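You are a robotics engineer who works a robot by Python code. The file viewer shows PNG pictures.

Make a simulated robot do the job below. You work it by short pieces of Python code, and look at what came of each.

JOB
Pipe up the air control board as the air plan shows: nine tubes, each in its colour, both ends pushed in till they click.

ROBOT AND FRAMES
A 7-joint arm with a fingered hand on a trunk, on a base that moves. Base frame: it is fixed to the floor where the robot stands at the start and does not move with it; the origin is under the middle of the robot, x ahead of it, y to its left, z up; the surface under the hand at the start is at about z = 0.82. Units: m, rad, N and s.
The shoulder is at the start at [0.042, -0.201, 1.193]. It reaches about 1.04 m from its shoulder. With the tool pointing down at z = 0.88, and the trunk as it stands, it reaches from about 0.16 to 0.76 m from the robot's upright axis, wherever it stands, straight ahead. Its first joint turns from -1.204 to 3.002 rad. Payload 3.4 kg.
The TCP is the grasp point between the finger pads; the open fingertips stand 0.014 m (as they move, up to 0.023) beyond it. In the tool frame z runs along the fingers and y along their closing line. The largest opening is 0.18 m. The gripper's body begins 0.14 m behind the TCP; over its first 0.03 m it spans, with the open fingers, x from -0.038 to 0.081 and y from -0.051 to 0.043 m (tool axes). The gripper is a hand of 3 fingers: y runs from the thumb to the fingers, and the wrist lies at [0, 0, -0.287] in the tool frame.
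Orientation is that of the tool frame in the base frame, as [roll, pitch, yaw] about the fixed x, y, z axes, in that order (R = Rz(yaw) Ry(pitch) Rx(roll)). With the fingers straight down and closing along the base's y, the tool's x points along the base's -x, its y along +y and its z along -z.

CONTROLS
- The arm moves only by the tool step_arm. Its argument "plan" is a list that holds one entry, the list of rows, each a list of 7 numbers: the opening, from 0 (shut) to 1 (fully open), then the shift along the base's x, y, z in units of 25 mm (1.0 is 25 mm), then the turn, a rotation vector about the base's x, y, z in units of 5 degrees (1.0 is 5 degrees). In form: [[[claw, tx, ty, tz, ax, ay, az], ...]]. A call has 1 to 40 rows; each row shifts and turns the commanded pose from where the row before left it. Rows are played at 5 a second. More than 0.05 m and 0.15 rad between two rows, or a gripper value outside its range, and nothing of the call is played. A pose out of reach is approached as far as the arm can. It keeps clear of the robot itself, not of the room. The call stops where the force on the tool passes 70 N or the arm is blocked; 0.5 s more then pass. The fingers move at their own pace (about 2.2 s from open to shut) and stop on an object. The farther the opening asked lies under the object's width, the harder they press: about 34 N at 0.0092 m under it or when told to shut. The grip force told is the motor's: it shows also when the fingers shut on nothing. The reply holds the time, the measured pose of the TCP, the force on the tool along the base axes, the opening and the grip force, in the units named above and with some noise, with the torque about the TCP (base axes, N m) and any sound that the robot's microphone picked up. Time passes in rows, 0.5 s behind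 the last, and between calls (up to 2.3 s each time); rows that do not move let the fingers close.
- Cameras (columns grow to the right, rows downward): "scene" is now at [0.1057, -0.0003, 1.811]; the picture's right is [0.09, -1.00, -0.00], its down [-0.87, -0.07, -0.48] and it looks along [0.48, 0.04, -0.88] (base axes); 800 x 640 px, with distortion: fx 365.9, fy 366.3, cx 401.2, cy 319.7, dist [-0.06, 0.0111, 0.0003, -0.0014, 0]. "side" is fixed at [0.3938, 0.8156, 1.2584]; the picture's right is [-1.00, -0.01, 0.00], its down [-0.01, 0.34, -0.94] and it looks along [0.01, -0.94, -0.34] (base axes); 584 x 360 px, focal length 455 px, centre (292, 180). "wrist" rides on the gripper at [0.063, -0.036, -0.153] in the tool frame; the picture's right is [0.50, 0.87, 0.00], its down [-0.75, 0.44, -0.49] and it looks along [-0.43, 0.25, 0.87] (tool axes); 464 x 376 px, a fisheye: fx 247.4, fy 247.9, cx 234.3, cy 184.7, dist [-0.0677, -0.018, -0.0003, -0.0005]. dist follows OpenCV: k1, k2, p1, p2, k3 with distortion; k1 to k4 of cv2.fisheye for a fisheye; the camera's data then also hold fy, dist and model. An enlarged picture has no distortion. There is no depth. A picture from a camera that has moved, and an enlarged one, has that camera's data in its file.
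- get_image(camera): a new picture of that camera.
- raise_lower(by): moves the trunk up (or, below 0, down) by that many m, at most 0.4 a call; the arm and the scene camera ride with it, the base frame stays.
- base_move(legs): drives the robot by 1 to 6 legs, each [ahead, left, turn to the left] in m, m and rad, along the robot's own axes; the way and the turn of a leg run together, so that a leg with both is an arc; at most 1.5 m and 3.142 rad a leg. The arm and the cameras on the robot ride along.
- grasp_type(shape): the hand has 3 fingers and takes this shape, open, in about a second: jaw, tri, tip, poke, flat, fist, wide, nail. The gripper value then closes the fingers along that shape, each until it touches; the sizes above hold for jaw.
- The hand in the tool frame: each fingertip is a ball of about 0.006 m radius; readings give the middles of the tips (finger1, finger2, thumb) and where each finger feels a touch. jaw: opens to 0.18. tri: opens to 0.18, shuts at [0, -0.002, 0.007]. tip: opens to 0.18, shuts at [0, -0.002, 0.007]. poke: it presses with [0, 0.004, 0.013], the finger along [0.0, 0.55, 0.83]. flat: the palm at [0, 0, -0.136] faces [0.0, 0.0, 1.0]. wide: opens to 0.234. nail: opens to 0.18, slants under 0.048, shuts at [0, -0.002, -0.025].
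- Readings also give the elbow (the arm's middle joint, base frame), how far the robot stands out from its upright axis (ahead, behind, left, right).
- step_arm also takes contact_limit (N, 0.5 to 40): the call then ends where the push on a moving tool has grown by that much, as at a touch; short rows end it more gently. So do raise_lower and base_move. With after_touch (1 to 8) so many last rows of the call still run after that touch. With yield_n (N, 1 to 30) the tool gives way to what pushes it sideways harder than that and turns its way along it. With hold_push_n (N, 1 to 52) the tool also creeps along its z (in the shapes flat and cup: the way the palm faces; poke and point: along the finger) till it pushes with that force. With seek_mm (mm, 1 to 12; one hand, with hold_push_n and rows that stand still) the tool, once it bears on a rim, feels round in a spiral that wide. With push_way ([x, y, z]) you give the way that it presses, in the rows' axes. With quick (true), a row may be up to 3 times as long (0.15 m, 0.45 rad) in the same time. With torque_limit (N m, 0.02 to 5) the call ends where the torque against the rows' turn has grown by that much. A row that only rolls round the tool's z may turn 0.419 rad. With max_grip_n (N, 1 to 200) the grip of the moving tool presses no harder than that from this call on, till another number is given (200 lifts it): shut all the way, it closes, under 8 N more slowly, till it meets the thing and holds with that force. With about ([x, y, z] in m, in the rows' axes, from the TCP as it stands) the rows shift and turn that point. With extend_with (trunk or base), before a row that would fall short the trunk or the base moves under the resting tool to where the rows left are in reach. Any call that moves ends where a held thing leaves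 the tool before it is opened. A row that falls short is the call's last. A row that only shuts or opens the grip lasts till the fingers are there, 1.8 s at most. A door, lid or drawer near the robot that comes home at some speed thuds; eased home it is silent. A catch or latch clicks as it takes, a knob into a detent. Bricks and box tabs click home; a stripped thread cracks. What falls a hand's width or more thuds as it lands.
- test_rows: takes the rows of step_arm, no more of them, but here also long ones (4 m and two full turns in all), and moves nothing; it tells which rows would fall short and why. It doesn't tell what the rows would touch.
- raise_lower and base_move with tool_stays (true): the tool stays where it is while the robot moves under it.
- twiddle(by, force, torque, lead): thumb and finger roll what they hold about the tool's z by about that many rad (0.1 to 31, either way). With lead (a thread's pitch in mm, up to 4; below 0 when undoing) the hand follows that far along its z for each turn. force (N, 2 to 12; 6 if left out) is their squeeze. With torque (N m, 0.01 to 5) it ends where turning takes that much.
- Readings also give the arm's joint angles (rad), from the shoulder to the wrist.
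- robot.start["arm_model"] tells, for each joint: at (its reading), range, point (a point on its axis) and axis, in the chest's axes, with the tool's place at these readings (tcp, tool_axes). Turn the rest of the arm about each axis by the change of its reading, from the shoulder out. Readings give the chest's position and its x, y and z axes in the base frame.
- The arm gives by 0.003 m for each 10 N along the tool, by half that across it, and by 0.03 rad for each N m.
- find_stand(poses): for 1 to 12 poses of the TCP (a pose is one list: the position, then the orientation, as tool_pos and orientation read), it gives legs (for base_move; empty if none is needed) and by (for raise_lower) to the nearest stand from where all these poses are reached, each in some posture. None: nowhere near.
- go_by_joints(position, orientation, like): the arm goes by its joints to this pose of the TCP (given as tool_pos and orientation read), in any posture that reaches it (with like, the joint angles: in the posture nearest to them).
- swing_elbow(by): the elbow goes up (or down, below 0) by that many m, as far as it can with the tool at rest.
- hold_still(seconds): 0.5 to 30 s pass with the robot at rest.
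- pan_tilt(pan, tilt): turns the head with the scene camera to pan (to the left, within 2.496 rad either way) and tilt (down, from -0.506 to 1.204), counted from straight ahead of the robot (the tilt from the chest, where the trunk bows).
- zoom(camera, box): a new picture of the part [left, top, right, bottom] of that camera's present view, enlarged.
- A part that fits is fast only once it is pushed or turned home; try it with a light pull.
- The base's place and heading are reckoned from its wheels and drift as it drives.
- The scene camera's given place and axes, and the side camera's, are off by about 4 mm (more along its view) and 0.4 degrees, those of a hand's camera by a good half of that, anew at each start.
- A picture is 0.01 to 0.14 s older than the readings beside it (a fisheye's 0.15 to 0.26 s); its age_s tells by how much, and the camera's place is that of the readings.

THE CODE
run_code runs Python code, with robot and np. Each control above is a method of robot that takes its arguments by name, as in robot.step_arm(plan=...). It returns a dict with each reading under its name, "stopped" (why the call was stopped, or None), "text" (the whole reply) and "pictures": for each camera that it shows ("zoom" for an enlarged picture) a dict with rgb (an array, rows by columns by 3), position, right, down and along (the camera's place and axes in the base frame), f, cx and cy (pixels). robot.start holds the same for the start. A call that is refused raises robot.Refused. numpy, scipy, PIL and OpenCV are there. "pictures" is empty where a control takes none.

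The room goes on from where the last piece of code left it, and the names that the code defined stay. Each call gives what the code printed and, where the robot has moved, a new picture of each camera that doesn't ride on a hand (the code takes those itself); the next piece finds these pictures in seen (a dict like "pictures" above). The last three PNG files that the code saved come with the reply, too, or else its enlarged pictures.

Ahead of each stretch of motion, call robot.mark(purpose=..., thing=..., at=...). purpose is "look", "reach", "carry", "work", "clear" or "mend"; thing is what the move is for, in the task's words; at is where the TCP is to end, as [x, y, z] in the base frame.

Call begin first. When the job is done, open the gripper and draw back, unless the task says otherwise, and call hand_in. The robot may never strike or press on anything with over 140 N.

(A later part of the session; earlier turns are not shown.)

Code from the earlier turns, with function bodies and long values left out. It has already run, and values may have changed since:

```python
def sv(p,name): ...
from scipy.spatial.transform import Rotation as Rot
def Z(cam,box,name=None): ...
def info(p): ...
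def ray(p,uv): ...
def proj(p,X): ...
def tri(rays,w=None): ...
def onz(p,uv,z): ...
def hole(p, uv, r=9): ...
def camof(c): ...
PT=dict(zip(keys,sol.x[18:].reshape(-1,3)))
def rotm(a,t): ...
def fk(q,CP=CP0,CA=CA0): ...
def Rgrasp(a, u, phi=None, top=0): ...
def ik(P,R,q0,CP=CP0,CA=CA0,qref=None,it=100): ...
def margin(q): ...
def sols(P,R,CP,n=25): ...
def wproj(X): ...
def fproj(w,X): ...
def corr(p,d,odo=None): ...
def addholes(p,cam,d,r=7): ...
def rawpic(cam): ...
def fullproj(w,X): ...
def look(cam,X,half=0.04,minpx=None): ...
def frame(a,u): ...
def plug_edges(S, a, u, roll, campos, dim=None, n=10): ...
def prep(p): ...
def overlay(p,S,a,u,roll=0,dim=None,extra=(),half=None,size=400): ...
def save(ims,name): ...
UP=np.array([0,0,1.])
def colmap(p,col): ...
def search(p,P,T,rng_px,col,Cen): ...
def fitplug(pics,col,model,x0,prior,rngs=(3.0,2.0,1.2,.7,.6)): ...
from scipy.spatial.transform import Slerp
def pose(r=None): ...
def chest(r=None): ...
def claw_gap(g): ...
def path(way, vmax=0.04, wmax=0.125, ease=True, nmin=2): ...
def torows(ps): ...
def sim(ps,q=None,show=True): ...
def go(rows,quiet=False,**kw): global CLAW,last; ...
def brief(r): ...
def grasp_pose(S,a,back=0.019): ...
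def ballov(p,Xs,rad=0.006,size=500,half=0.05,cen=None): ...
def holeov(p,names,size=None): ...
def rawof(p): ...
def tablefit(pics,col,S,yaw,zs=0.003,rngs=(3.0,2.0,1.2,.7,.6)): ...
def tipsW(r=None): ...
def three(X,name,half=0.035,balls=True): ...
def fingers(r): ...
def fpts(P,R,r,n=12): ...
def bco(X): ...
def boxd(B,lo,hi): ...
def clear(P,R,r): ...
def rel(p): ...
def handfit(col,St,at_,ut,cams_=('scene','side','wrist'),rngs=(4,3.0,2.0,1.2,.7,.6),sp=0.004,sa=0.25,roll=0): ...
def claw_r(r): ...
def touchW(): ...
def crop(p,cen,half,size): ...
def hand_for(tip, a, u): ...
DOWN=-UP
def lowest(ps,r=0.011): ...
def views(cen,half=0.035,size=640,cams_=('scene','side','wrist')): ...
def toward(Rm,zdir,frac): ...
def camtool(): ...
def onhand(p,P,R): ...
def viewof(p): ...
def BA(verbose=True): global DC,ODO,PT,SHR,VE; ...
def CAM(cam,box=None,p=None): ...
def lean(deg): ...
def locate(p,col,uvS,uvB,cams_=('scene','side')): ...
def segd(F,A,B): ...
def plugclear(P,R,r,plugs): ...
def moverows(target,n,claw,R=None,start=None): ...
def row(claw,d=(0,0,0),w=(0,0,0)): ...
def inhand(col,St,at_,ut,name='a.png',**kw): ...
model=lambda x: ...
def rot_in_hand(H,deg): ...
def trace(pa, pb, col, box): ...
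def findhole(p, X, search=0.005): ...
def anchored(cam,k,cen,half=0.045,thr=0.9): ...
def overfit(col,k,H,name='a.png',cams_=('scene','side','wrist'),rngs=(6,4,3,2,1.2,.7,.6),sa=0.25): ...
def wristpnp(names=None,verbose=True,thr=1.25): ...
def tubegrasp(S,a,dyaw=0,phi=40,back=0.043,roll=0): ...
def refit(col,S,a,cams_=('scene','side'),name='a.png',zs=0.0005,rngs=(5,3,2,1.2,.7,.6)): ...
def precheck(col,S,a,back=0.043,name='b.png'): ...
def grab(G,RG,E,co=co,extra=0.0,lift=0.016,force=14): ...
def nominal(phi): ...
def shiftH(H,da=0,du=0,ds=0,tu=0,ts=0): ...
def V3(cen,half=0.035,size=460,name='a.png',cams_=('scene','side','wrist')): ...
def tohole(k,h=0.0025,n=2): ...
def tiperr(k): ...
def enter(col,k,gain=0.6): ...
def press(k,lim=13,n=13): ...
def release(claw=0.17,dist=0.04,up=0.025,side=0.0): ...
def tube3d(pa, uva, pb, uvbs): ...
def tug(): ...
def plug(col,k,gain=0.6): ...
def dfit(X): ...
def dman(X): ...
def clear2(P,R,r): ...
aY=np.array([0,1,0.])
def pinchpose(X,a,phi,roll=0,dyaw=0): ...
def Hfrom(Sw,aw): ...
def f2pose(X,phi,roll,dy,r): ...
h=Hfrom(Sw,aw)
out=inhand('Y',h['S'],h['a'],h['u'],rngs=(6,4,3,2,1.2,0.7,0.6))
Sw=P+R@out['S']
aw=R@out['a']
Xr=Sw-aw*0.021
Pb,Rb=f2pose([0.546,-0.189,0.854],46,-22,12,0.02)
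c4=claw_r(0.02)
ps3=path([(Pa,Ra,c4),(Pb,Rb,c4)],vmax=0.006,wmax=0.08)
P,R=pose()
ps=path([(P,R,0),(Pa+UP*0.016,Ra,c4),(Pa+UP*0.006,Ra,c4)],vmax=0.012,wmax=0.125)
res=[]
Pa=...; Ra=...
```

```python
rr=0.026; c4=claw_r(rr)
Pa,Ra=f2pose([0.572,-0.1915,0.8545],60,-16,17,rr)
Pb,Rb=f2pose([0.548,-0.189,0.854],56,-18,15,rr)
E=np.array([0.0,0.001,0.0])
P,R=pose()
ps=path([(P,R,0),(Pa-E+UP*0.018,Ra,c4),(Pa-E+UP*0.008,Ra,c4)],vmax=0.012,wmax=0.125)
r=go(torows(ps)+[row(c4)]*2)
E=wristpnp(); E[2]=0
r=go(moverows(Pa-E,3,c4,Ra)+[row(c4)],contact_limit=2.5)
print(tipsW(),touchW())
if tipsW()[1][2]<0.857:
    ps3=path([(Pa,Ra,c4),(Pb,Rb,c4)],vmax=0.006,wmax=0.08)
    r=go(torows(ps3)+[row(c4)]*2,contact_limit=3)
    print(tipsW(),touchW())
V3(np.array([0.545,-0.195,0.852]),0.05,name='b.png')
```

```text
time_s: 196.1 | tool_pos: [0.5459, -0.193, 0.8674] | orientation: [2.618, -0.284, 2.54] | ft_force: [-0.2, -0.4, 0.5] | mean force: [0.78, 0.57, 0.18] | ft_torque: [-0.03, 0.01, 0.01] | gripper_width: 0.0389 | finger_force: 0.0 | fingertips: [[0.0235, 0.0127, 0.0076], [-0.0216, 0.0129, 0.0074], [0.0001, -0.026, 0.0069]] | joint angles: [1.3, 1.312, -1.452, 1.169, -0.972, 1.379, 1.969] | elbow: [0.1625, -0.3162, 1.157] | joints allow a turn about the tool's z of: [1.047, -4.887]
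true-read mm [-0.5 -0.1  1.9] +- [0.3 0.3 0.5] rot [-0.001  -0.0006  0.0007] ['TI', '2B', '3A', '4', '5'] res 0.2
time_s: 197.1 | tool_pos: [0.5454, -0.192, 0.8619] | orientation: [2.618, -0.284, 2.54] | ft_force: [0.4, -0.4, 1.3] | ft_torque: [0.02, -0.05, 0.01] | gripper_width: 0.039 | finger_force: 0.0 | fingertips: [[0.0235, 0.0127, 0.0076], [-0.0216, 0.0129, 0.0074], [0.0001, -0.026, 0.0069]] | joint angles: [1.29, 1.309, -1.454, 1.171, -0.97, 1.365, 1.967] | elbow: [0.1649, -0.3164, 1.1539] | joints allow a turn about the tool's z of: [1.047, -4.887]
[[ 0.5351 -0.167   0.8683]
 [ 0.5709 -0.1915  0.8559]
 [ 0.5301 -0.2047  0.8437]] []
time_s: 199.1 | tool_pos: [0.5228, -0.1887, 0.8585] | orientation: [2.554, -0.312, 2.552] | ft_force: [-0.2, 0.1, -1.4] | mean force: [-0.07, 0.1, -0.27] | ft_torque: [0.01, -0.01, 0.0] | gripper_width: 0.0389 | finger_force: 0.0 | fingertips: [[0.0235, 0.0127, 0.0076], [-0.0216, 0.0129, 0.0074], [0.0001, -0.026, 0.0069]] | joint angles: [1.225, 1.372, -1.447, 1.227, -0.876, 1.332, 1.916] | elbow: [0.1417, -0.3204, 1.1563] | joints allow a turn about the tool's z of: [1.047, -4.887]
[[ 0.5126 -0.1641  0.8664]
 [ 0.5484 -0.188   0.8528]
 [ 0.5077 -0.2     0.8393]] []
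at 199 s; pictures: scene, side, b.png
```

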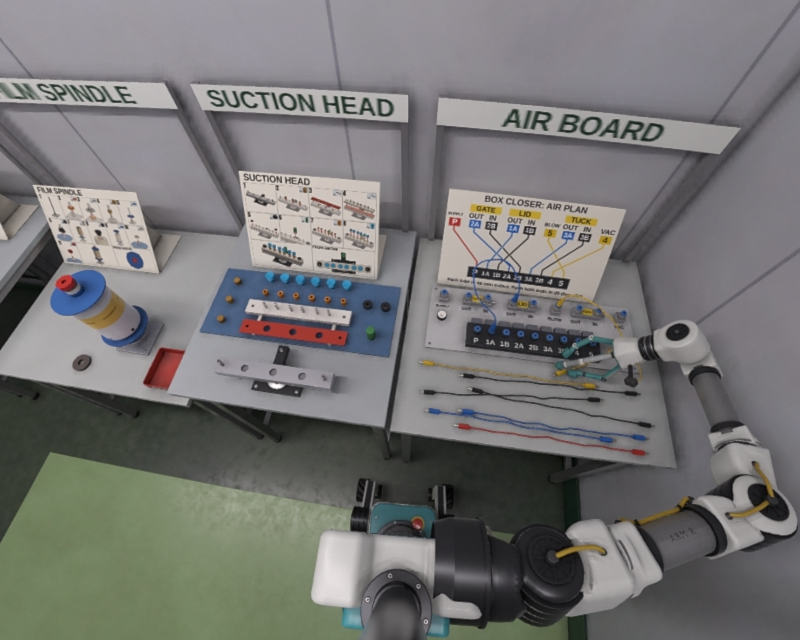

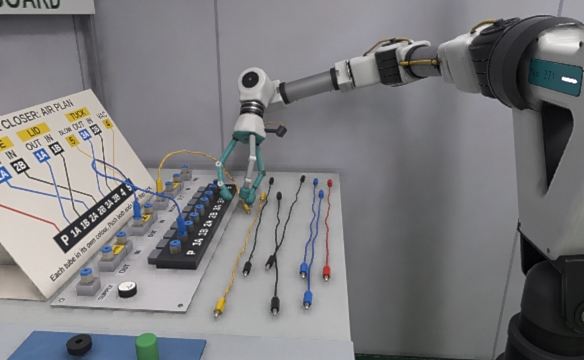

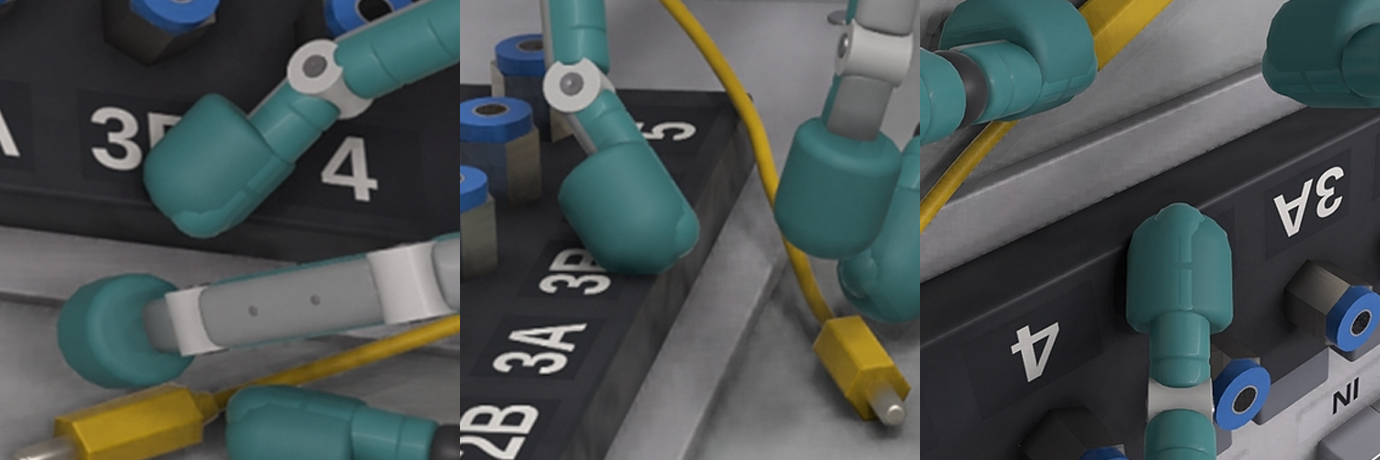

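```python
P,R=pose()
pl=look('scene',[0.52,-0.20,0.835],0.075); pls=look('side',[0.52,-0.20,0.835],0.055)
save([pl['rgb'],pls['rgb']],'b.png')
h=Hfrom(np.array([0.503,-0.165,0.8273]),[-0.3,0.95,-0.1])
out=inhand('Y',h['S'],h['a'],h['u'],rngs=(12,8,5,3,2,1.2,0.7,0.6))
Sw=P+R@out['S']; aw=R@out['a']; print(Sw,aw,Sw-aw*0.043)
```

```text
plug [ 0.5018 -0.1647  0.8271] [-0.362  0.932 -0.   ] roll -0.13 0.17 [32, 35, 24]
tips (along,up,side) [[-0.0034, 0.0362, 0.0185], [-0.0386, 0.0176, 0.0397], [-0.0351, 0.0135, -0.0045]] phi 58.2
[ 0.5018 -0.1647  0.8271] [-0.362   0.9322 -0.0002] [ 0.5173 -0.2047  0.8271]
at 199 s; pictures: b.png, a.png
```

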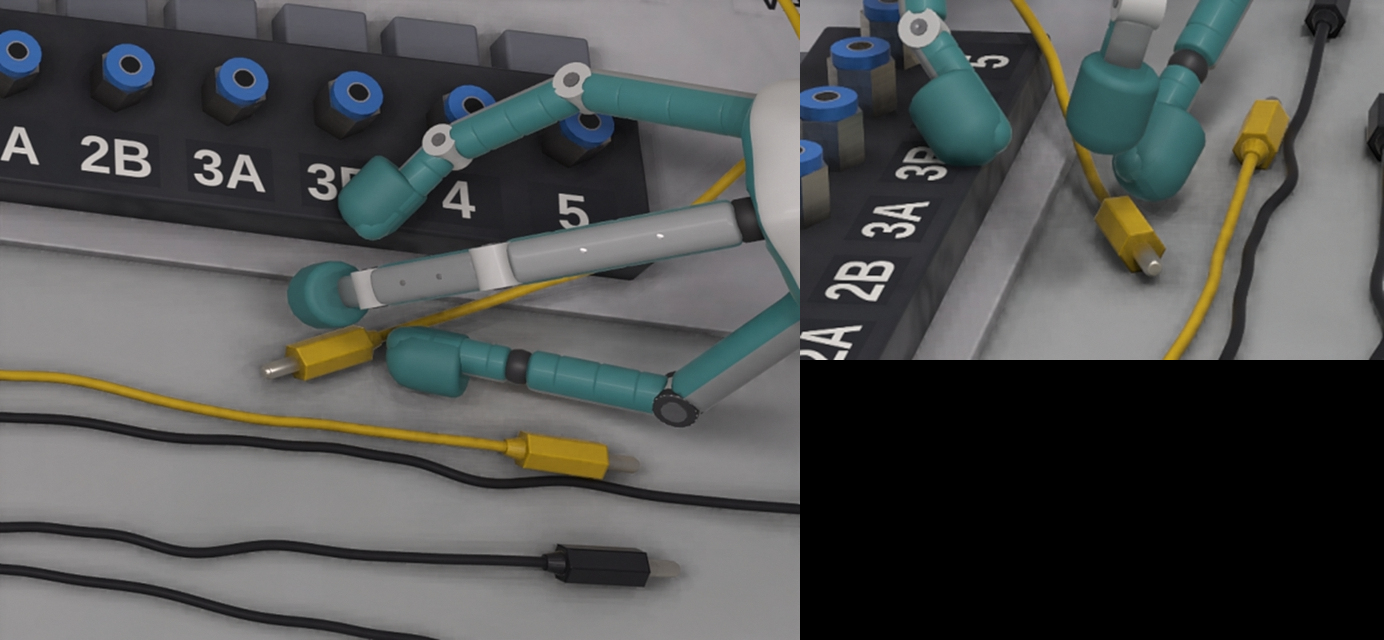

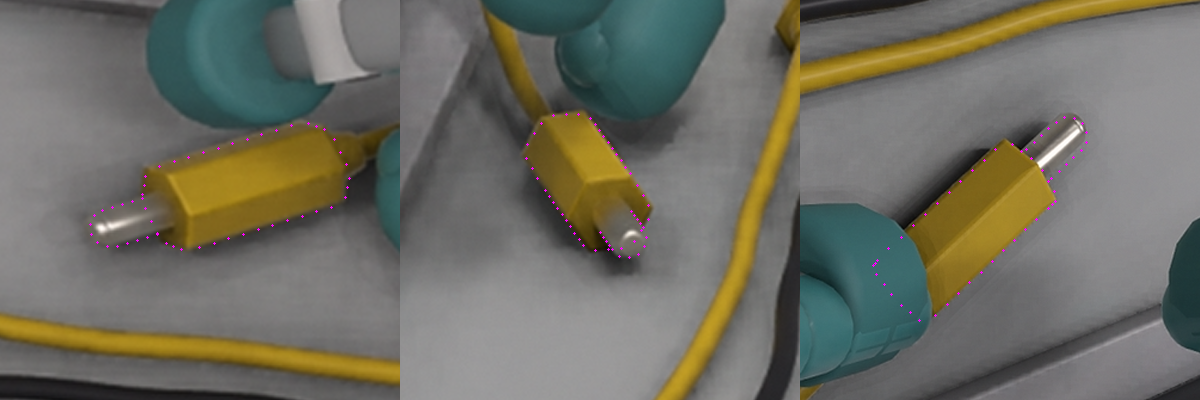

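```python
poly=[(310,207),(300,192),(285,165),(268,110),(250,55),(220,5)]
for uv in [(385,337),(410,329),(450,316),(500,299)]:
    print(uv,tube3d(pl,uv,pls,poly))
def dplate(X):
    B=np.array([bco(x) for x in X]); lo=np.array([-0.062,-0.476,-0.05]); hi=np.array([0.16,0.145,-0.041])
    return np.linalg.norm(np.maximum(np.maximum(lo-B,B-hi),0),axis=1)
Xp=Sw-aw*0.045
for phi in (42,48,54):
  for ro in (-6,-12,-18):
    for dy in (-15,0,10,21):
        Gs,Rs=pinchpose(Xp,aY,phi,ro,dy); Gs=Gs+UP*(0.8273-fpts(Gs,Rs,0.004)[2][0][2]); Fs=fpts(Gs,Rs,0.004)
        Go=Gs+UP*(0.8273-fpts(Gs,Rs,0.011)[2][0][2]); Fo=fpts(Go,Rs,0.011)
        c=[min(dman(F[1]).min(),dfit(F[1]).min(),dplate(F[1]).min()) for F in (Fo,Fs)]
        if min(c)>0.004: print(phi,ro,dy,np.round(c,4),'shut',np.round([f[0][2]-0.8213 for f in Fs],4),'open',np.round([f[0][2]-0.8213 for f in Fo],4))
```

```text
(385, 337) (np.float64(0.3058673893198152), array([ 0.515 , -0.1993,  0.8265]))
(410, 329) (np.float64(0.08552465661640264), array([ 0.5187, -0.2088,  0.827 ]))
(450, 316) (np.float64(0.043946609333417735), array([ 0.5244, -0.2237,  0.8285]))
(500, 299) (np.float64(0.1854312816943471), array([ 0.53  , -0.2405,  0.8345]))
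42 -18 -15 [0.0048 0.0081] shut [0.0113 0.0081 0.006 ] open [0.0206 0.0119 0.006 ]
48 -18 -15 [0.0071 0.009 ] shut [0.0109 0.0081 0.006 ] open [0.0194 0.0119 0.006 ]
54 -12 -15 [0.0051 0.0074] shut [0.0102 0.0074 0.006 ] open [0.0175 0.01   0.006 ]
54 -18 -15 [0.0082 0.0099] shut [0.0104 0.0081 0.006 ] open [0.0182 0.0119 0.006 ]
54 -18 0 [0.0043 0.0041] shut [0.0104 0.0081 0.006 ] open [0.0182 0.0119 0.006 ]
at 199 s; pictures: none, as the robot has not moved
```

```python
Xp=Sw-aw*0.0455+np.array([-0.0025,0,0])
c3=claw_r(0.0115)
Gs,Rs=pinchpose(Xp,aY,51,-15,0); Gs=Gs+UP*(0.8273-fpts(Gs,Rs,0.004)[2][0][2])
Go=Gs+UP*(0.8273-fpts(Gs,Rs,0.0115)[2][0][2])
print(Go,clear2(Go,Rs,0.0115).ravel(),clear2(Gs,Rs,0.004).ravel(),plugclear(Go,Rs,0.0115,[(Sw,aw)]))
P,R=pose()
ps=path([(P,R,c4),((P+Go)/2+UP*0.016,Slerp([0,1],Rot.from_matrix([R,Rs]))(0.6).as_matrix(),0.15),(Go+UP*0.012,Rs,c3)],vmax=0.008,wmax=0.1)
r=go(torows(ps)+[row(c3)]*2,contact_limit=4)
E=wristpnp(); E[2]=0
V3(np.array([0.515,-0.195,0.835]),0.045,name='a.png')
r=go(moverows(Go-E+UP*0.003,2,c3,Rs)+[row(c3,-UP*0.0015)]*6,contact_limit=2.5)
print(tipsW(),touchW())
V3(np.array([0.515,-0.195,0.835]),0.045,name='b.png')
```

```text
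[ 0.5137 -0.2084  0.8386] [0.0723 0.0374 0.0286 0.0025 0.0776 0.0433] [0.0718 0.0358 0.0296 0.0023 0.0728 0.0378] [np.float64(0.0079), np.float64(0.0136), np.float64(0.0103)]
time_s: 201.1 | tool_pos: [0.5125, -0.2075, 0.8515] | orientation: [2.52, -0.411, 2.318] | ft_force: [-0.2, 0.5, -0.2] | mean force: [0.35, -0.24, 0.08] | ft_torque: [0.03, -0.01, 0.0] | gripper_width: 0.0113 | finger_force: 0.1 | fingertips: [[0.009, 0.005, 0.0068], [-0.0108, 0.0055, 0.0065], [0.0005, -0.0117, 0.0072]] | joint angles: [1.134, 1.461, -1.461, 1.279, -0.724, 1.201, 2.023] | elbow: [0.108, -0.3252, 1.1644] | joints allow a turn about the tool's z of: [0.873, -5.061]
true-read mm [0.6 0.7 1.4] +- [1.2 0.6 0.9] rot [-0.0019 -0.0005  0.001 ] ['3A', '3B', '4'] res 0.3
time_s: 202.9 | tool_pos: [0.5124, -0.2102, 0.8389] | orientation: [2.528, -0.401, 2.325] | ft_force: [-0.9, 0.4, 0.2] | ft_torque: [-0.02, -0.05, 0.04] | gripper_width: 0.0104 | finger_force: 0.1 | fingertips: [[0.0099, 0.0055, 0.0077], [-0.0103, 0.0058, 0.0082], [0.0005, -0.0117, 0.0072]] | touch: [-, [-0.0379, 0.0193, -0.0155], -] | joint angles: [1.117, 1.449, -1.464, 1.262, -0.724, 1.192, 1.998] | elbow: [0.1089, -0.3271, 1.1579] | joints allow a turn about the tool's z of: [1.047, -5.061] | stopped in row 7: the force on the tool changed by as much as was asked; the commanded pose now lies on the row's line, as far along as the tool got
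[[ 0.5118 -0.1966  0.8399]
 [ 0.5249 -0.2097  0.8318]
 [ 0.5048 -0.21    0.8275]] [None, [0.5476, -0.2377, 0.846], None]
at 203 s; pictures: scene, side, a.png, b.png
```

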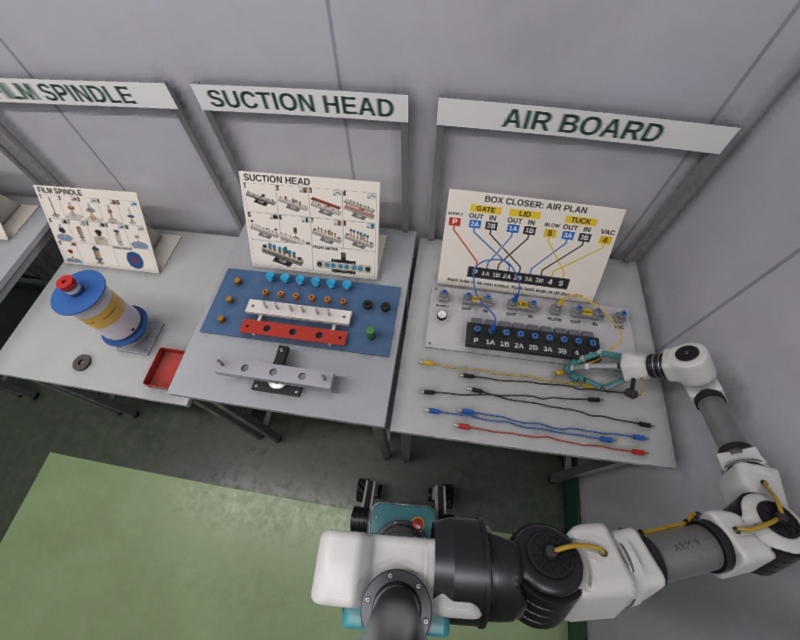

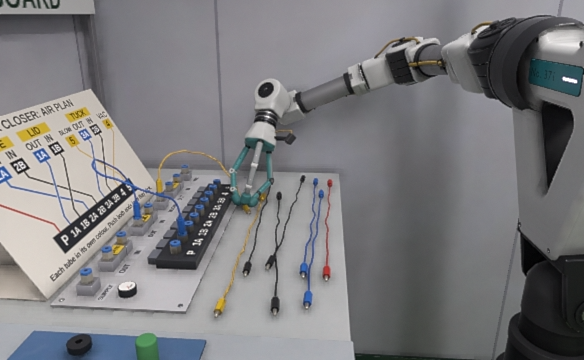

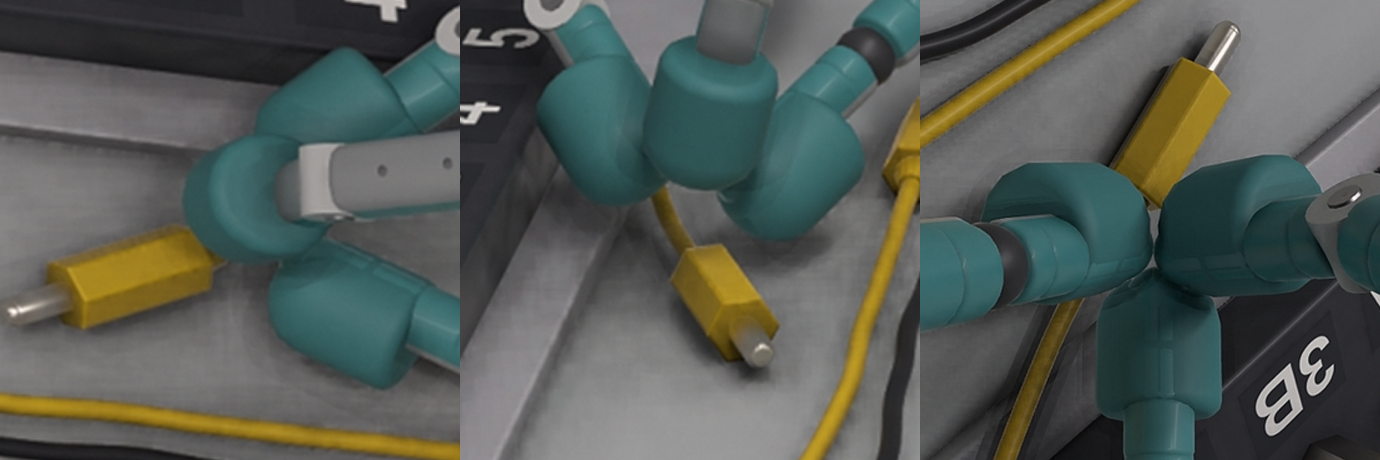

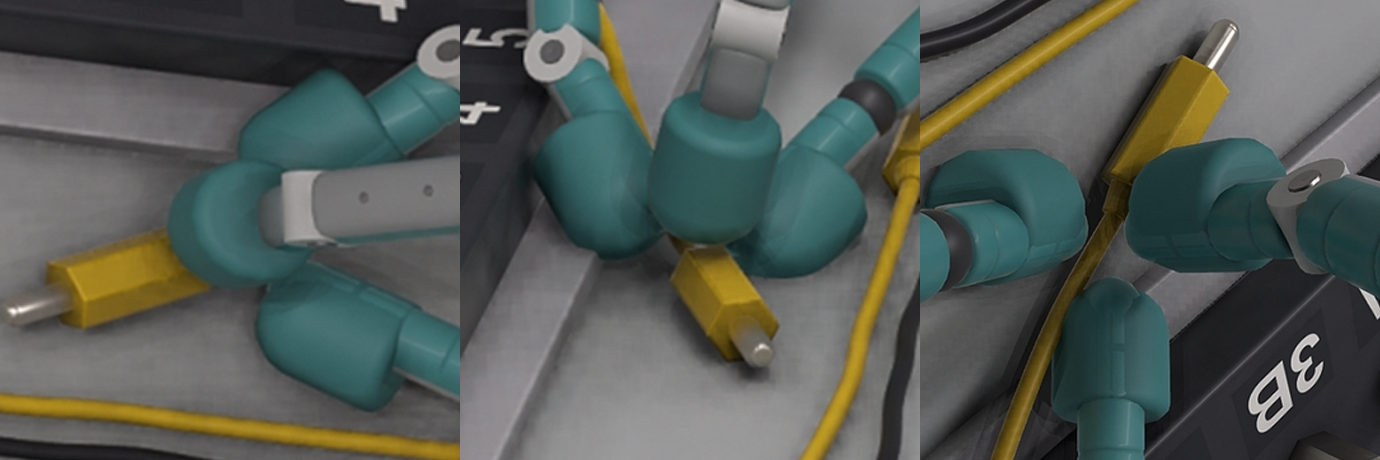

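```python
P,R=pose(); print(dman(fpts(P,R,0.0112)[1]).min())
Xp=Sw-aw*0.045
for phi in (50,56,60):
  for ro in (-4,-8,-12):
    for dy in (-20,-15,-10):
        Gs,Rs=pinchpose(Xp,aY,phi,ro,dy); Gs=Gs+UP*(0.8273-fpts(Gs,Rs,0.004)[2][0][2]); Fs=fpts(Gs,Rs,0.004)
        Go=Gs+UP*(0.8273-fpts(Gs,Rs,0.0105)[2][0][2]); Fo=fpts(Go,Rs,0.0105)
        c=[min(dman(F[1]).min(),dfit(F[1]).min(),dplate(F[1]).min()) for F in (Fo,Fs)]
        if min(c)>0.0033: print(phi,ro,dy,np.round(c,4),'shut',np.round([f[0][2]-0.8213 for f in Fs],4),'open',np.round([f[0][2]-0.8213 for f in Fo],4))
```

```text
0.0034228163826443966
50 -4 -20 [0.0047 0.0063] shut [0.0101 0.0065 0.006 ] open [0.0167 0.0073 0.006 ]
50 -8 -20 [0.006  0.0076] shut [0.0103 0.007  0.006 ] open [0.0173 0.0085 0.006 ]
50 -12 -20 [0.0071 0.0086] shut [0.0105 0.0074 0.006 ] open [0.0178 0.0098 0.006 ]
50 -12 -15 [0.004 0.007] shut [0.0105 0.0074 0.006 ] open [0.0178 0.0098 0.006 ]
56 -4 -20 [0.0051 0.0071] shut [0.0096 0.0065 0.006 ] open [0.0154 0.0073 0.006 ]
56 -8 -20 [0.0062 0.0082] shut [0.0098 0.007  0.006 ] open [0.016  0.0085 0.006 ]
56 -12 -20 [0.0071 0.0092] shut [0.01   0.0074 0.006 ] open [0.0165 0.0098 0.006 ]
56 -12 -15 [0.0059 0.0076] shut [0.01   0.0074 0.006 ] open [0.0165 0.0098 0.006 ]
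56 -12 -10 [0.0039 0.0048] shut [0.01   0.0074 0.006 ] open [0.0165 0.0098 0.006 ]
60 -4 -20 [0.005  0.0075] shut [0.0092 0.0065 0.006 ] open [0.0145 0.0073 0.006 ]
60 -8 -20 [0.0063 0.0086] shut [0.0095 0.007  0.006 ] open [0.0151 0.0085 0.006 ]
60 -8 -15 [0.0043 0.0063] shut [0.0095 0.007  0.006 ] open [0.0151 0.0085 0.006 ]
60 -12 -20 [0.0071 0.0094] shut [0.0097 0.0074 0.006 ] open [0.0156 0.0098 0.006 ]
60 -12 -15 [0.0069 0.0084] shut [0.0097 0.0074 0.006 ] open [0.0156 0.0098 0.006 ]
60 -12 -10 [0.0053 0.006 ] shut [0.0097 0.0074 0.006 ] open [0.0156 0.0098 0.006 ]
at 203 s; pictures: none, as the robot has not moved
```

```python
rr=0.011
Pa,Ra=f2pose([0.5275,-0.2075,0.8290],52,-5,-20,rr)
Pb,Rb=f2pose([0.5135,-0.2100,0.8288],48,-5,-12,rr)
for p in ((Pa,Ra),(Pb,Rb)): print(clear2(p[0],p[1],rr).ravel(),dplate(fpts(p[0],p[1],rr)[1]).min(),np.round([f[0] for f in fpts(p[0],p[1],rr)],4).tolist(),plugclear(p[0],p[1],rr,[(Sw,aw)]))
P,R=pose(); E=np.array([0.0006,0.0007,0])
ps=path([(P,R,c3),(Pa-E+UP*0.004,Ra,c3),(Pa-E,Ra,c3)],vmax=0.004,wmax=0.09)
r=go(torows(ps)+[row(c3)],contact_limit=3)
print(tipsW(),touchW())
if tipsW()[1][2]<0.8303:
    r=go(moverows(Pb-E,4,c3,Rb)+[row(c3)]*2,contact_limit=3)
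    print(tipsW(),touchW())
V3(np.array([0.51,-0.195,0.835]),0.045,name='b.png')
P,R=pose(); h=Hfrom(Sw,aw)
out=inhand('Y',h['S'],h['a'],h['u'],rngs=(10,6,4,3,2,1.2,0.7,0.6))
Sw2=P+R@out['S']; aw2=R@out['a']; print(Sw2,aw2,Sw2-aw2*0.045)
```

```text
[0.0629 0.0286 0.0375 0.0045 0.0763 0.0405] 0.004606400098418716 [[0.5222, -0.1917, 0.8383], [0.5275, -0.2075, 0.829], [0.5097, -0.201, 0.8273]] [np.float64(0.0092), np.float64(0.0136), np.float64(0.0024)]
[0.0797 0.0447 0.0433 0.0121 0.0893 0.0549] 0.010622161744531908 [[0.5058, -0.1958, 0.839], [0.5135, -0.21, 0.8288], [0.4949, -0.2061, 0.8271]] [np.float64(0.0079), np.float64(0.0098), np.float64(0.0168)]
time_s: 205.0 | tool_pos: [0.5171, -0.2048, 0.838] | orientation: [2.689, -0.51, 1.887] | ft_force: [-0.3, 0.7, 2.4] | ft_torque: [0.01, -0.03, 0.03] | gripper_width: 0.0108 | finger_force: 0.1 | fingertips: [[0.0099, 0.0055, 0.0077], [-0.0097, 0.0061, 0.0073], [-0.0003, -0.0106, 0.0073]] | touch: [-, [-0.0196, 0.0091, 0.0073], [-0.0031, -0.0119, 0.014]] | joint angles: [1.121, 1.504, -1.466, 1.395, -0.792, 1.035, 2.471] | elbow: [0.0917, -0.3338, 1.169] | joints allow a turn about the tool's z of: [0.524, -5.411]
[[ 0.5216 -0.1919  0.8389]
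 [ 0.5274 -0.2083  0.8299]
 [ 0.5095 -0.2018  0.8281]] [None, [0.5328, -0.2163, 0.8262], [0.5109, -0.2005, 0.821]]
time_s: 207.1 | tool_pos: [0.5039, -0.2089, 0.8373] | orientation: [2.637, -0.566, 2.066] | ft_force: [0.9, 1.1, 3.4] | mean force: [0.93, 0.13, 3.72] | ft_torque: [0.02, 0.02, -0.02] | gripper_width: 0.0124 | finger_force: 0.0 | fingertips: [[0.0099, 0.0055, 0.0077], [-0.0097, 0.0061, 0.0073], [-0.0001, -0.0128, 0.0079]] | touch: [-, -, [-0.0033, -0.0142, 0.0147]] | joint angles: [1.093, 1.464, -1.464, 1.274, -0.691, 1.189, 2.25] | elbow: [0.1049, -0.3295, 1.1606] | joints allow a turn about the tool's z of: [0.698, -5.236] | stopped in row 6: the force on the tool changed by as much as was asked; the commanded pose now lies on the row's line, as far along as the tool got
[[ 0.5064 -0.1956  0.8392]
 [ 0.5147 -0.2103  0.8292]
 [ 0.4941 -0.2063  0.8262]] [None, None, [0.4955, -0.2046, 0.8189]]
plug [ 0.4901 -0.1674  0.8286] [-0.353  0.934  0.05 ] roll -0.59 0.13 [29, 20, 24]
tips (along,up,side) [[-0.0316, 0.0132, -0.0011], [-0.0487, 0.0064, 0.0055], [-0.0379, -0.0052, -0.0086]] phi 60.5
[ 0.4901 -0.1674  0.8286] [-0.3528  0.9343  0.0503] [ 0.506  -0.2094  0.8264]
at 207 s; pictures: scene, side, b.png, a.png
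```

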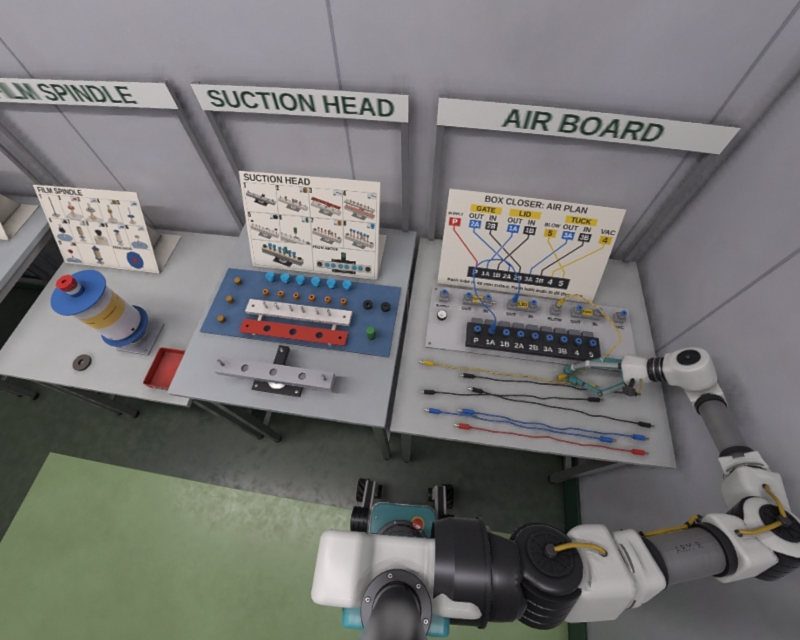

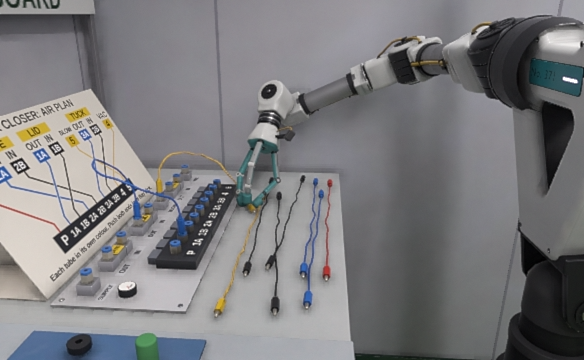

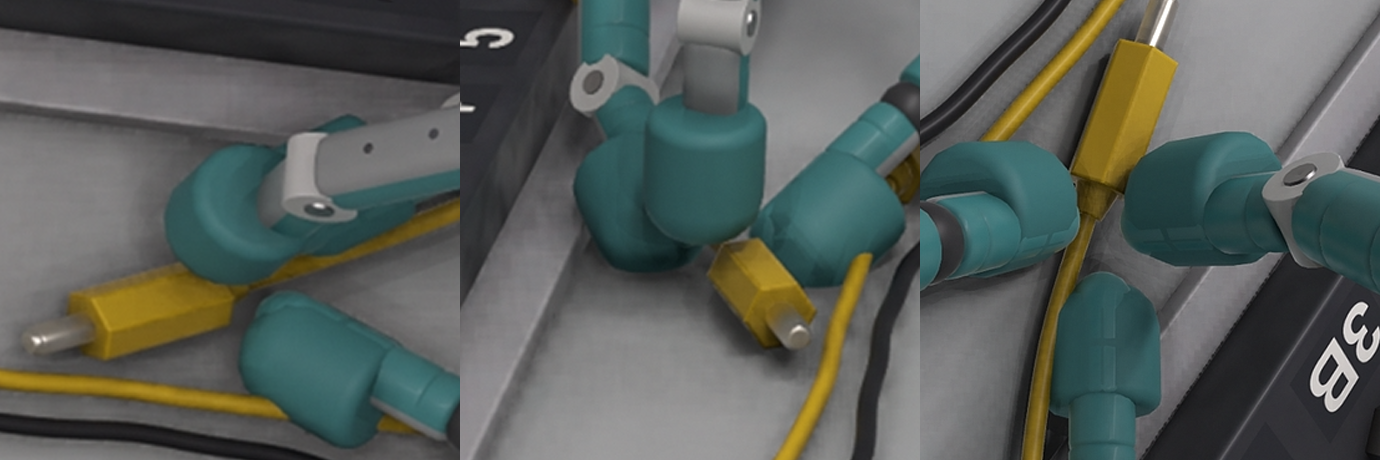

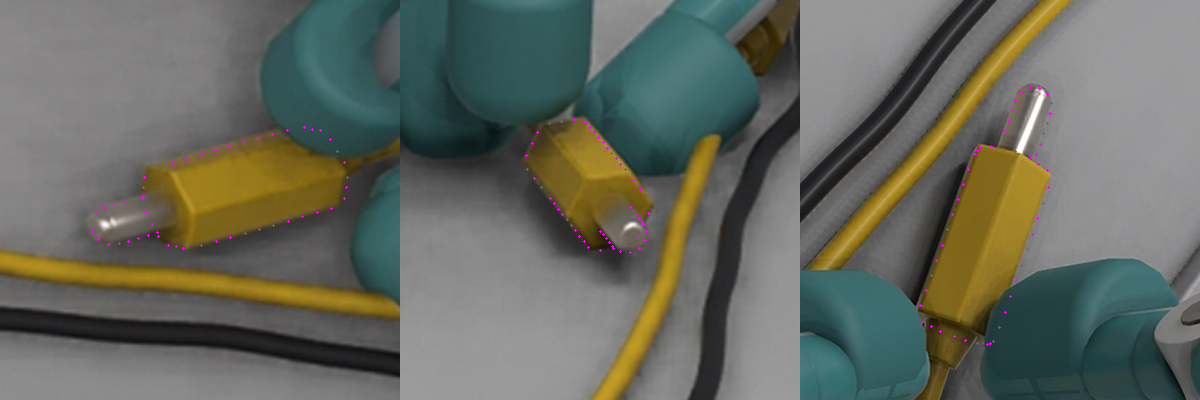

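```python
Sw,aw=Sw2,aw2
Xp=Sw-aw*0.046
best=None
for dy in (-9,-6,-3,0,3,6):
    Gs,Rs=pinchpose(Xp+np.array([-0.001,0,0]),aY,47,-5,dy); Go=Gs+UP*(0.8270-fpts(Gs,Rs,0.0115)[2][0][2])
    c=min(dman(fpts(Go,Rs,0.0115)[1]).min(),dman(fpts(Go-UP*0.003,Rs,0.004)[1]).min()); print(dy,round(c,4))
    if c>0.0048: best=(dy,Go,Rs)
dy,Go,Rs=best; print(dy,Go,np.round([f[0] for f in fpts(Go,Rs,0.0115)],4).tolist())
P,R=pose()
rows=[row(c3,UP*0.002)]+moverows(Go-E-UP*0.002,2,c3,Rs)
r=go(rows+[row(c3,-UP*0.001)]); print(tipsW(),touchW())
r=go([row(0,[0,0,-0.0025]),row(0,[0,0,-0.0015]),row(0),row(0)],max_grip_n=14)
print(tipsW(),touchW())
r=go([row(0,[-0.001,0,0.007])]*4+[row(0)]*2)
V3(np.array([0.50,-0.195,0.85]),0.05,name='b.png')
```

```text
-9 0.0081
-6 0.0059
-3 0.0039
0 0.0022
3 0.0003
6 0.0
-6 [ 0.5045 -0.2121  0.8369] [[0.5056, -0.199, 0.8396], [0.5152, -0.2127, 0.8287], [0.4955, -0.2106, 0.827]]
time_s: 208.1 | tool_pos: [0.5031, -0.2123, 0.8368] | orientation: [2.619, -0.578, 2.181] | ft_force: [0.0, 1.6, 4.3] | ft_torque: [0.07, 0.04, -0.02] | gripper_width: 0.0108 | finger_force: 0.0 | fingertips: [[0.0099, 0.0055, 0.0077], [-0.0097, 0.0061, 0.0073], [0.0, -0.0119, 0.0073]] | touch: [-, -, [-0.0048, -0.0126, 0.0135]] | joint angles: [1.103, 1.405, -1.457, 1.164, -0.696, 1.311, 2.149] | elbow: [0.1245, -0.3262, 1.1505] | joints allow a turn about the tool's z of: [0.873, -5.236]
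[[ 0.5042 -0.1988  0.8389]
 [ 0.514  -0.2124  0.8288]
 [ 0.4938 -0.2106  0.8265]] [None, None, [0.4963, -0.2099, 0.8191]]
time_s: 209.5 | tool_pos: [0.5029, -0.2147, 0.8349] | orientation: [2.618, -0.575, 2.183] | ft_force: [-0.9, -1.2, 7.0] | mean force: [-1.96, -0.66, 6.5] | ft_torque: [0.05, 0.03, -0.02] | gripper_width: 0.0 | finger_force: 13.9 | fingertips: [[0.0034, 0.0032, 0.0074], [-0.0043, 0.0051, 0.0084], [0.0007, -0.003, 0.0065]] | joint angles: [1.096, 1.401, -1.457, 1.159, -0.695, 1.307, 2.14] | elbow: [0.1267, -0.3265, 1.1487] | joints allow a turn about the tool's z of: [0.873, -5.061]
[[ 0.5051 -0.2065  0.8327]
 [ 0.5105 -0.2106  0.8286]
 [ 0.5009 -0.2107  0.8293]] []
time_s: 210.8 | tool_pos: [0.4986, -0.215, 0.8588] | orientation: [2.622, -0.573, 2.18] | ft_force: [-0.4, -0.1, -0.8] | mean force: [-0.16, 0.19, 0.11] | ft_torque: [0.03, -0.02, 0.02] | gripper_width: 0.0 | finger_force: 5.7 | fingertips: [[0.0034, 0.0032, 0.0074], [-0.0053, 0.0034, 0.0097], [-0.0004, -0.0039, 0.0068]] | joint angles: [1.124, 1.436, -1.435, 1.206, -0.721, 1.328, 2.189] | elbow: [0.1149, -0.3252, 1.1592] | joints allow a turn about the tool's z of: [0.873, -5.236]
at 211 s; pictures: scene, side, b.png
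```

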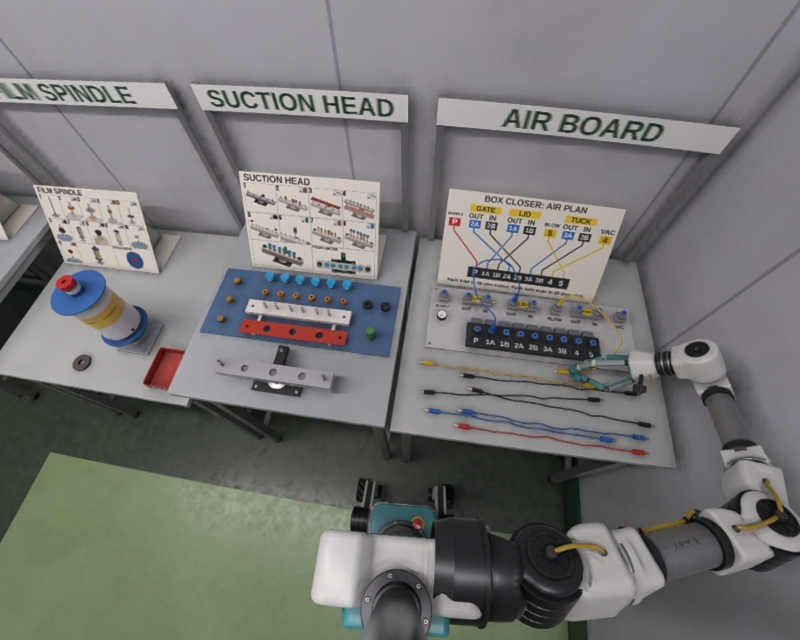

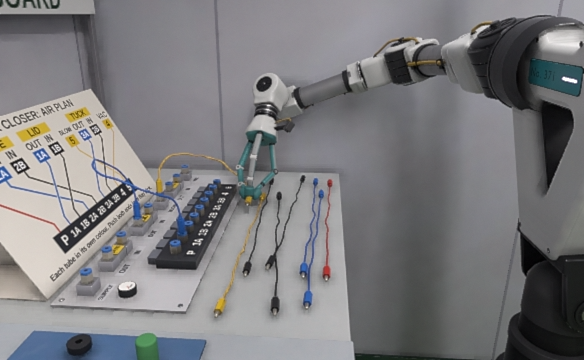

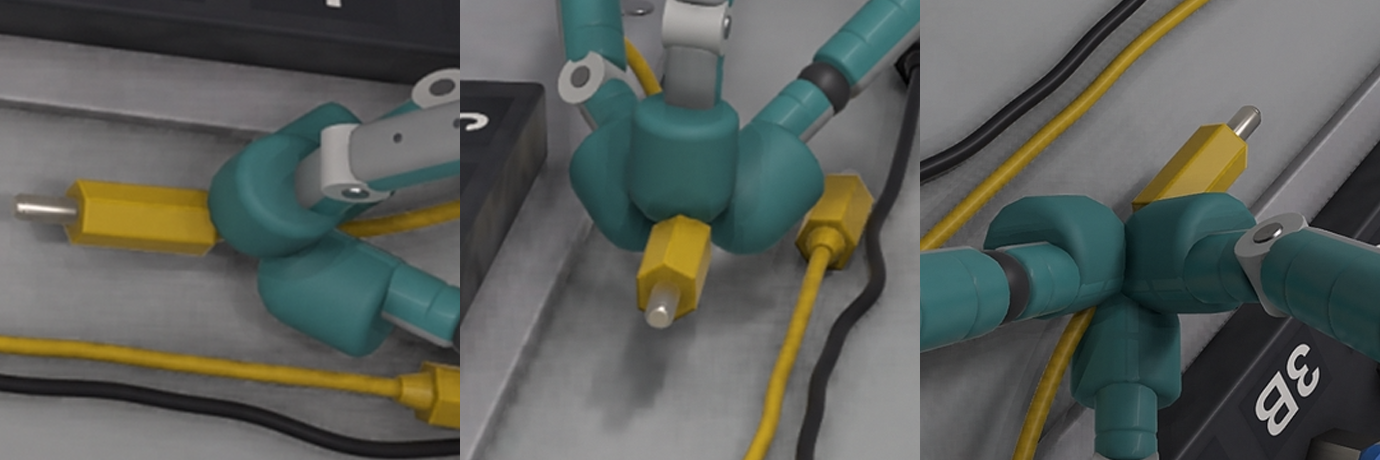

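```python
P,R=pose(); h=nominal(44)
H=inhand('Y',h['S'],h['a'],h['u'],rngs=(8,5,3,2,1.2,0.7,0.6))
Ph,Rh=hand_for(PT['5']+UP*0.016,DOWN,lean(-30))
Rm=Slerp([0,1],Rot.from_matrix([R,Rh])); print(np.degrees(np.linalg.norm(Rot.from_matrix(Rh@R.T).as_rotvec())))
way=[(P,R,0),(np.array([0.505,-0.205,0.94]),Rm(0.2).as_matrix(),0),(np.array([0.535,-0.215,1.05]),Rm(0.7).as_matrix(),0),(np.array([0.575,-0.255,1.04]),Rh,0),(Ph+UP*0.03,Rh,0),(Ph,Rh,0)]
ps=path(way,vmax=0.03,wmax=0.13)
sim(ps[::3]+[ps[-1]]); lowest(ps[::3],0.0045); print(len(ps),Ph)
```

```text
plug [ 0.5025 -0.1631  0.8477] [-0.     0.999  0.048] roll 0.36 0.18 [29, 24, 23]
tips (along,up,side) [[-0.0433, 0.011, -0.0008], [-0.048, 0.0046, 0.0034], [-0.0484, 0.0071, -0.0055]] phi 50.6
134.19235392914857
True [ 1.22  1.49 -1.37  1.31 -0.86  1.34  2.1 ] elbow [ 0.1  -0.34  1.17] wrist [ 0.45 -0.38  1.14]
True [ 1.31  1.54 -1.3   1.43 -0.99  1.34  1.92] elbow [ 0.08 -0.34  1.19] wrist [ 0.44 -0.35  1.2 ]
True [ 1.37  1.58 -1.24  1.52 -1.08  1.33  1.7 ] elbow [ 0.07 -0.34  1.2 ] wrist [ 0.42 -0.33  1.25]
True [ 1.41  1.62 -1.21  1.58 -1.12  1.26  1.41] elbow [ 0.05 -0.34  1.2 ] wrist [ 0.4  -0.32  1.28]
True [ 1.4   1.67 -1.24  1.63 -1.1   1.11  1.04] elbow [ 0.04 -0.34  1.2 ] wrist [ 0.39 -0.32  1.27]
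True [ 1.39  1.68 -1.32  1.58 -0.98  0.96  0.55] elbow [ 0.03 -0.34  1.2 ] wrist [ 0.39 -0.35  1.24]
True [ 1.37  1.68 -1.45  1.5  -0.78  0.84  0.11] elbow [ 0.03 -0.34  1.2 ] wrist [ 0.39 -0.39  1.19]
True [ 1.32  1.65 -1.58  1.49 -0.63  0.72 -0.08] elbow [ 0.04 -0.34  1.19] wrist [ 0.39 -0.39  1.13]
True [ 1.32  1.65 -1.58  1.49 -0.63  0.72 -0.08] elbow [ 0.04 -0.34  1.19] wrist [ 0.39 -0.39  1.13]
[ 0.502 -0.15   0.848] fingers: table 0.031 manifold 0.025 fit 0.057
[ 0.497 -0.144  0.893] fingers: table 0.083 manifold 0.073 fit 0.082
[ 0.496 -0.148  0.933] fingers: table 0.134 manifold 0.117 fit 0.123
[ 0.501 -0.16   0.967] fingers: table 0.181 manifold 0.158 fit 0.155
[ 0.513 -0.175  0.989] fingers: table 0.214 manifold 0.189 fit 0.179
[ 0.534 -0.194  0.989] fingers: table 0.221 manifold 0.196 fit 0.182
[ 0.569 -0.226  0.981] fingers: table 0.211 manifold 0.187 fit 0.172
[ 0.589 -0.261  0.948] fingers: table 0.174 manifold 0.148 fit 0.136
[ 0.59  -0.269  0.884] fingers: table 0.11 manifold 0.084 fit 0.073
25 [ 0.5792 -0.2772  0.9481]
at 211 s; pictures: a.png
```

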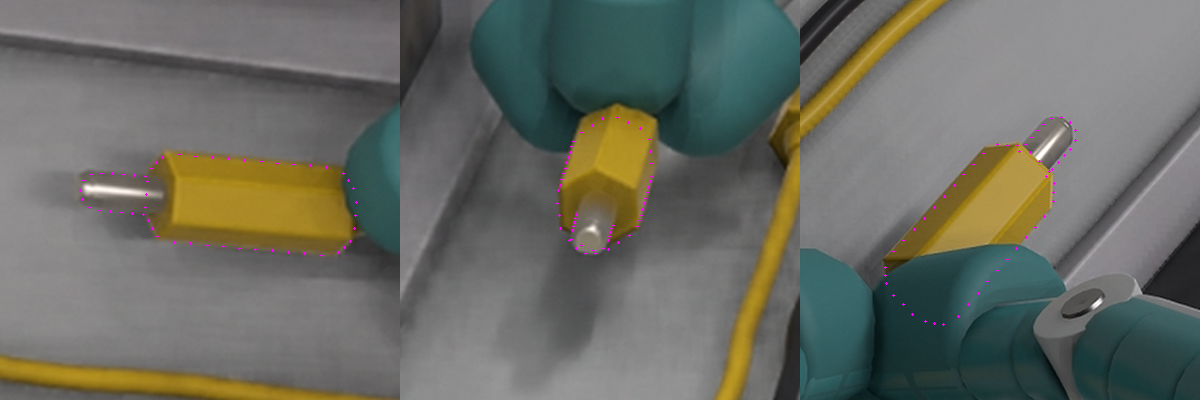

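```python
H=inhand('Y',*[shiftH(H,0,0.001,0,-0.13,0)[k] for k in ('S','a','u')],name='c.png',rngs=(4,3,2,1.2,0.7,0.6))
Ph,Rh=hand_for(PT['5']+UP*0.018,DOWN,lean(-25))
Rm=Slerp([0,1],Rot.from_matrix([R,Rh]))
way=[(P,R,0),(np.array([0.505,-0.205,0.94]),Rm(0.2).as_matrix(),0),(np.array([0.535,-0.215,1.05]),Rm(0.7).as_matrix(),0),(np.array([0.575,-0.255,1.04]),Rh,0),(Ph+UP*0.03,Rh,0),(Ph,Rh,0)]
ps=path(way,vmax=0.03,wmax=0.13)
robot.mark(purpose='mend',thing='yellow plug back into port 5',at=list(map(float,PT['5']+UP*0.045)))
r=go(torows(ps)+[row(0)]*2)
H1=overfit('Y','5',H,rngs=(12,8,5,3,2,1.2,0.7,0.6))
p2=look('side',[0.64,-0.24,0.96],0.17); p1=look('scene',[0.64,-0.24,0.93],0.19); save([p1['rgb'],p2['rgb']],'b.png')
```

```text
plug [ 0.5025 -0.1632  0.8477] [0.015 1.    0.02 ] roll 0.38 0.21 [29, 24, 23]
tips (along,up,side) [[-0.0435, 0.0099, -0.0003], [-0.0479, 0.0033, 0.0039], [-0.0486, 0.0058, -0.005]] phi 48.9
time_s: 216.0 | tool_pos: [0.581, -0.2743, 0.9505] | orientation: [-2.716, 0.765, -2.112] | ft_force: [-0.3, -0.3, 0.2] | mean force: [0.1, -0.3, -0.64] | ft_torque: [-0.01, -0.03, -0.01] | gripper_width: 0.0 | finger_force: 6.8 | fingertips: [[0.0034, 0.0032, 0.0074], [-0.0053, 0.0034, 0.0097], [-0.0004, -0.0039, 0.0068]] | joint angles: [1.281, 1.688, -1.496, 1.574, -0.799, 0.651, 0.143] | elbow: [0.03, -0.336, 1.2022] | joints allow a turn about the tool's z of: [2.967, -3.142]
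scene hole shift mm [0.3 0.1] score 1.88
side hole shift mm [0.2 0.3] score 0.89
wrist hole shift mm [ 0.5 -2.9] score 1.84
tip-hole mm [-1.4  5.  20.7] axis [-0.007  0.088 -0.996] fit 0.13 [19, 30, 22] [-0.002  0.002  0.001 -0.025  0.085  0.112]
at 216 s; pictures: scene, side, c.png, a.png, b.png
```

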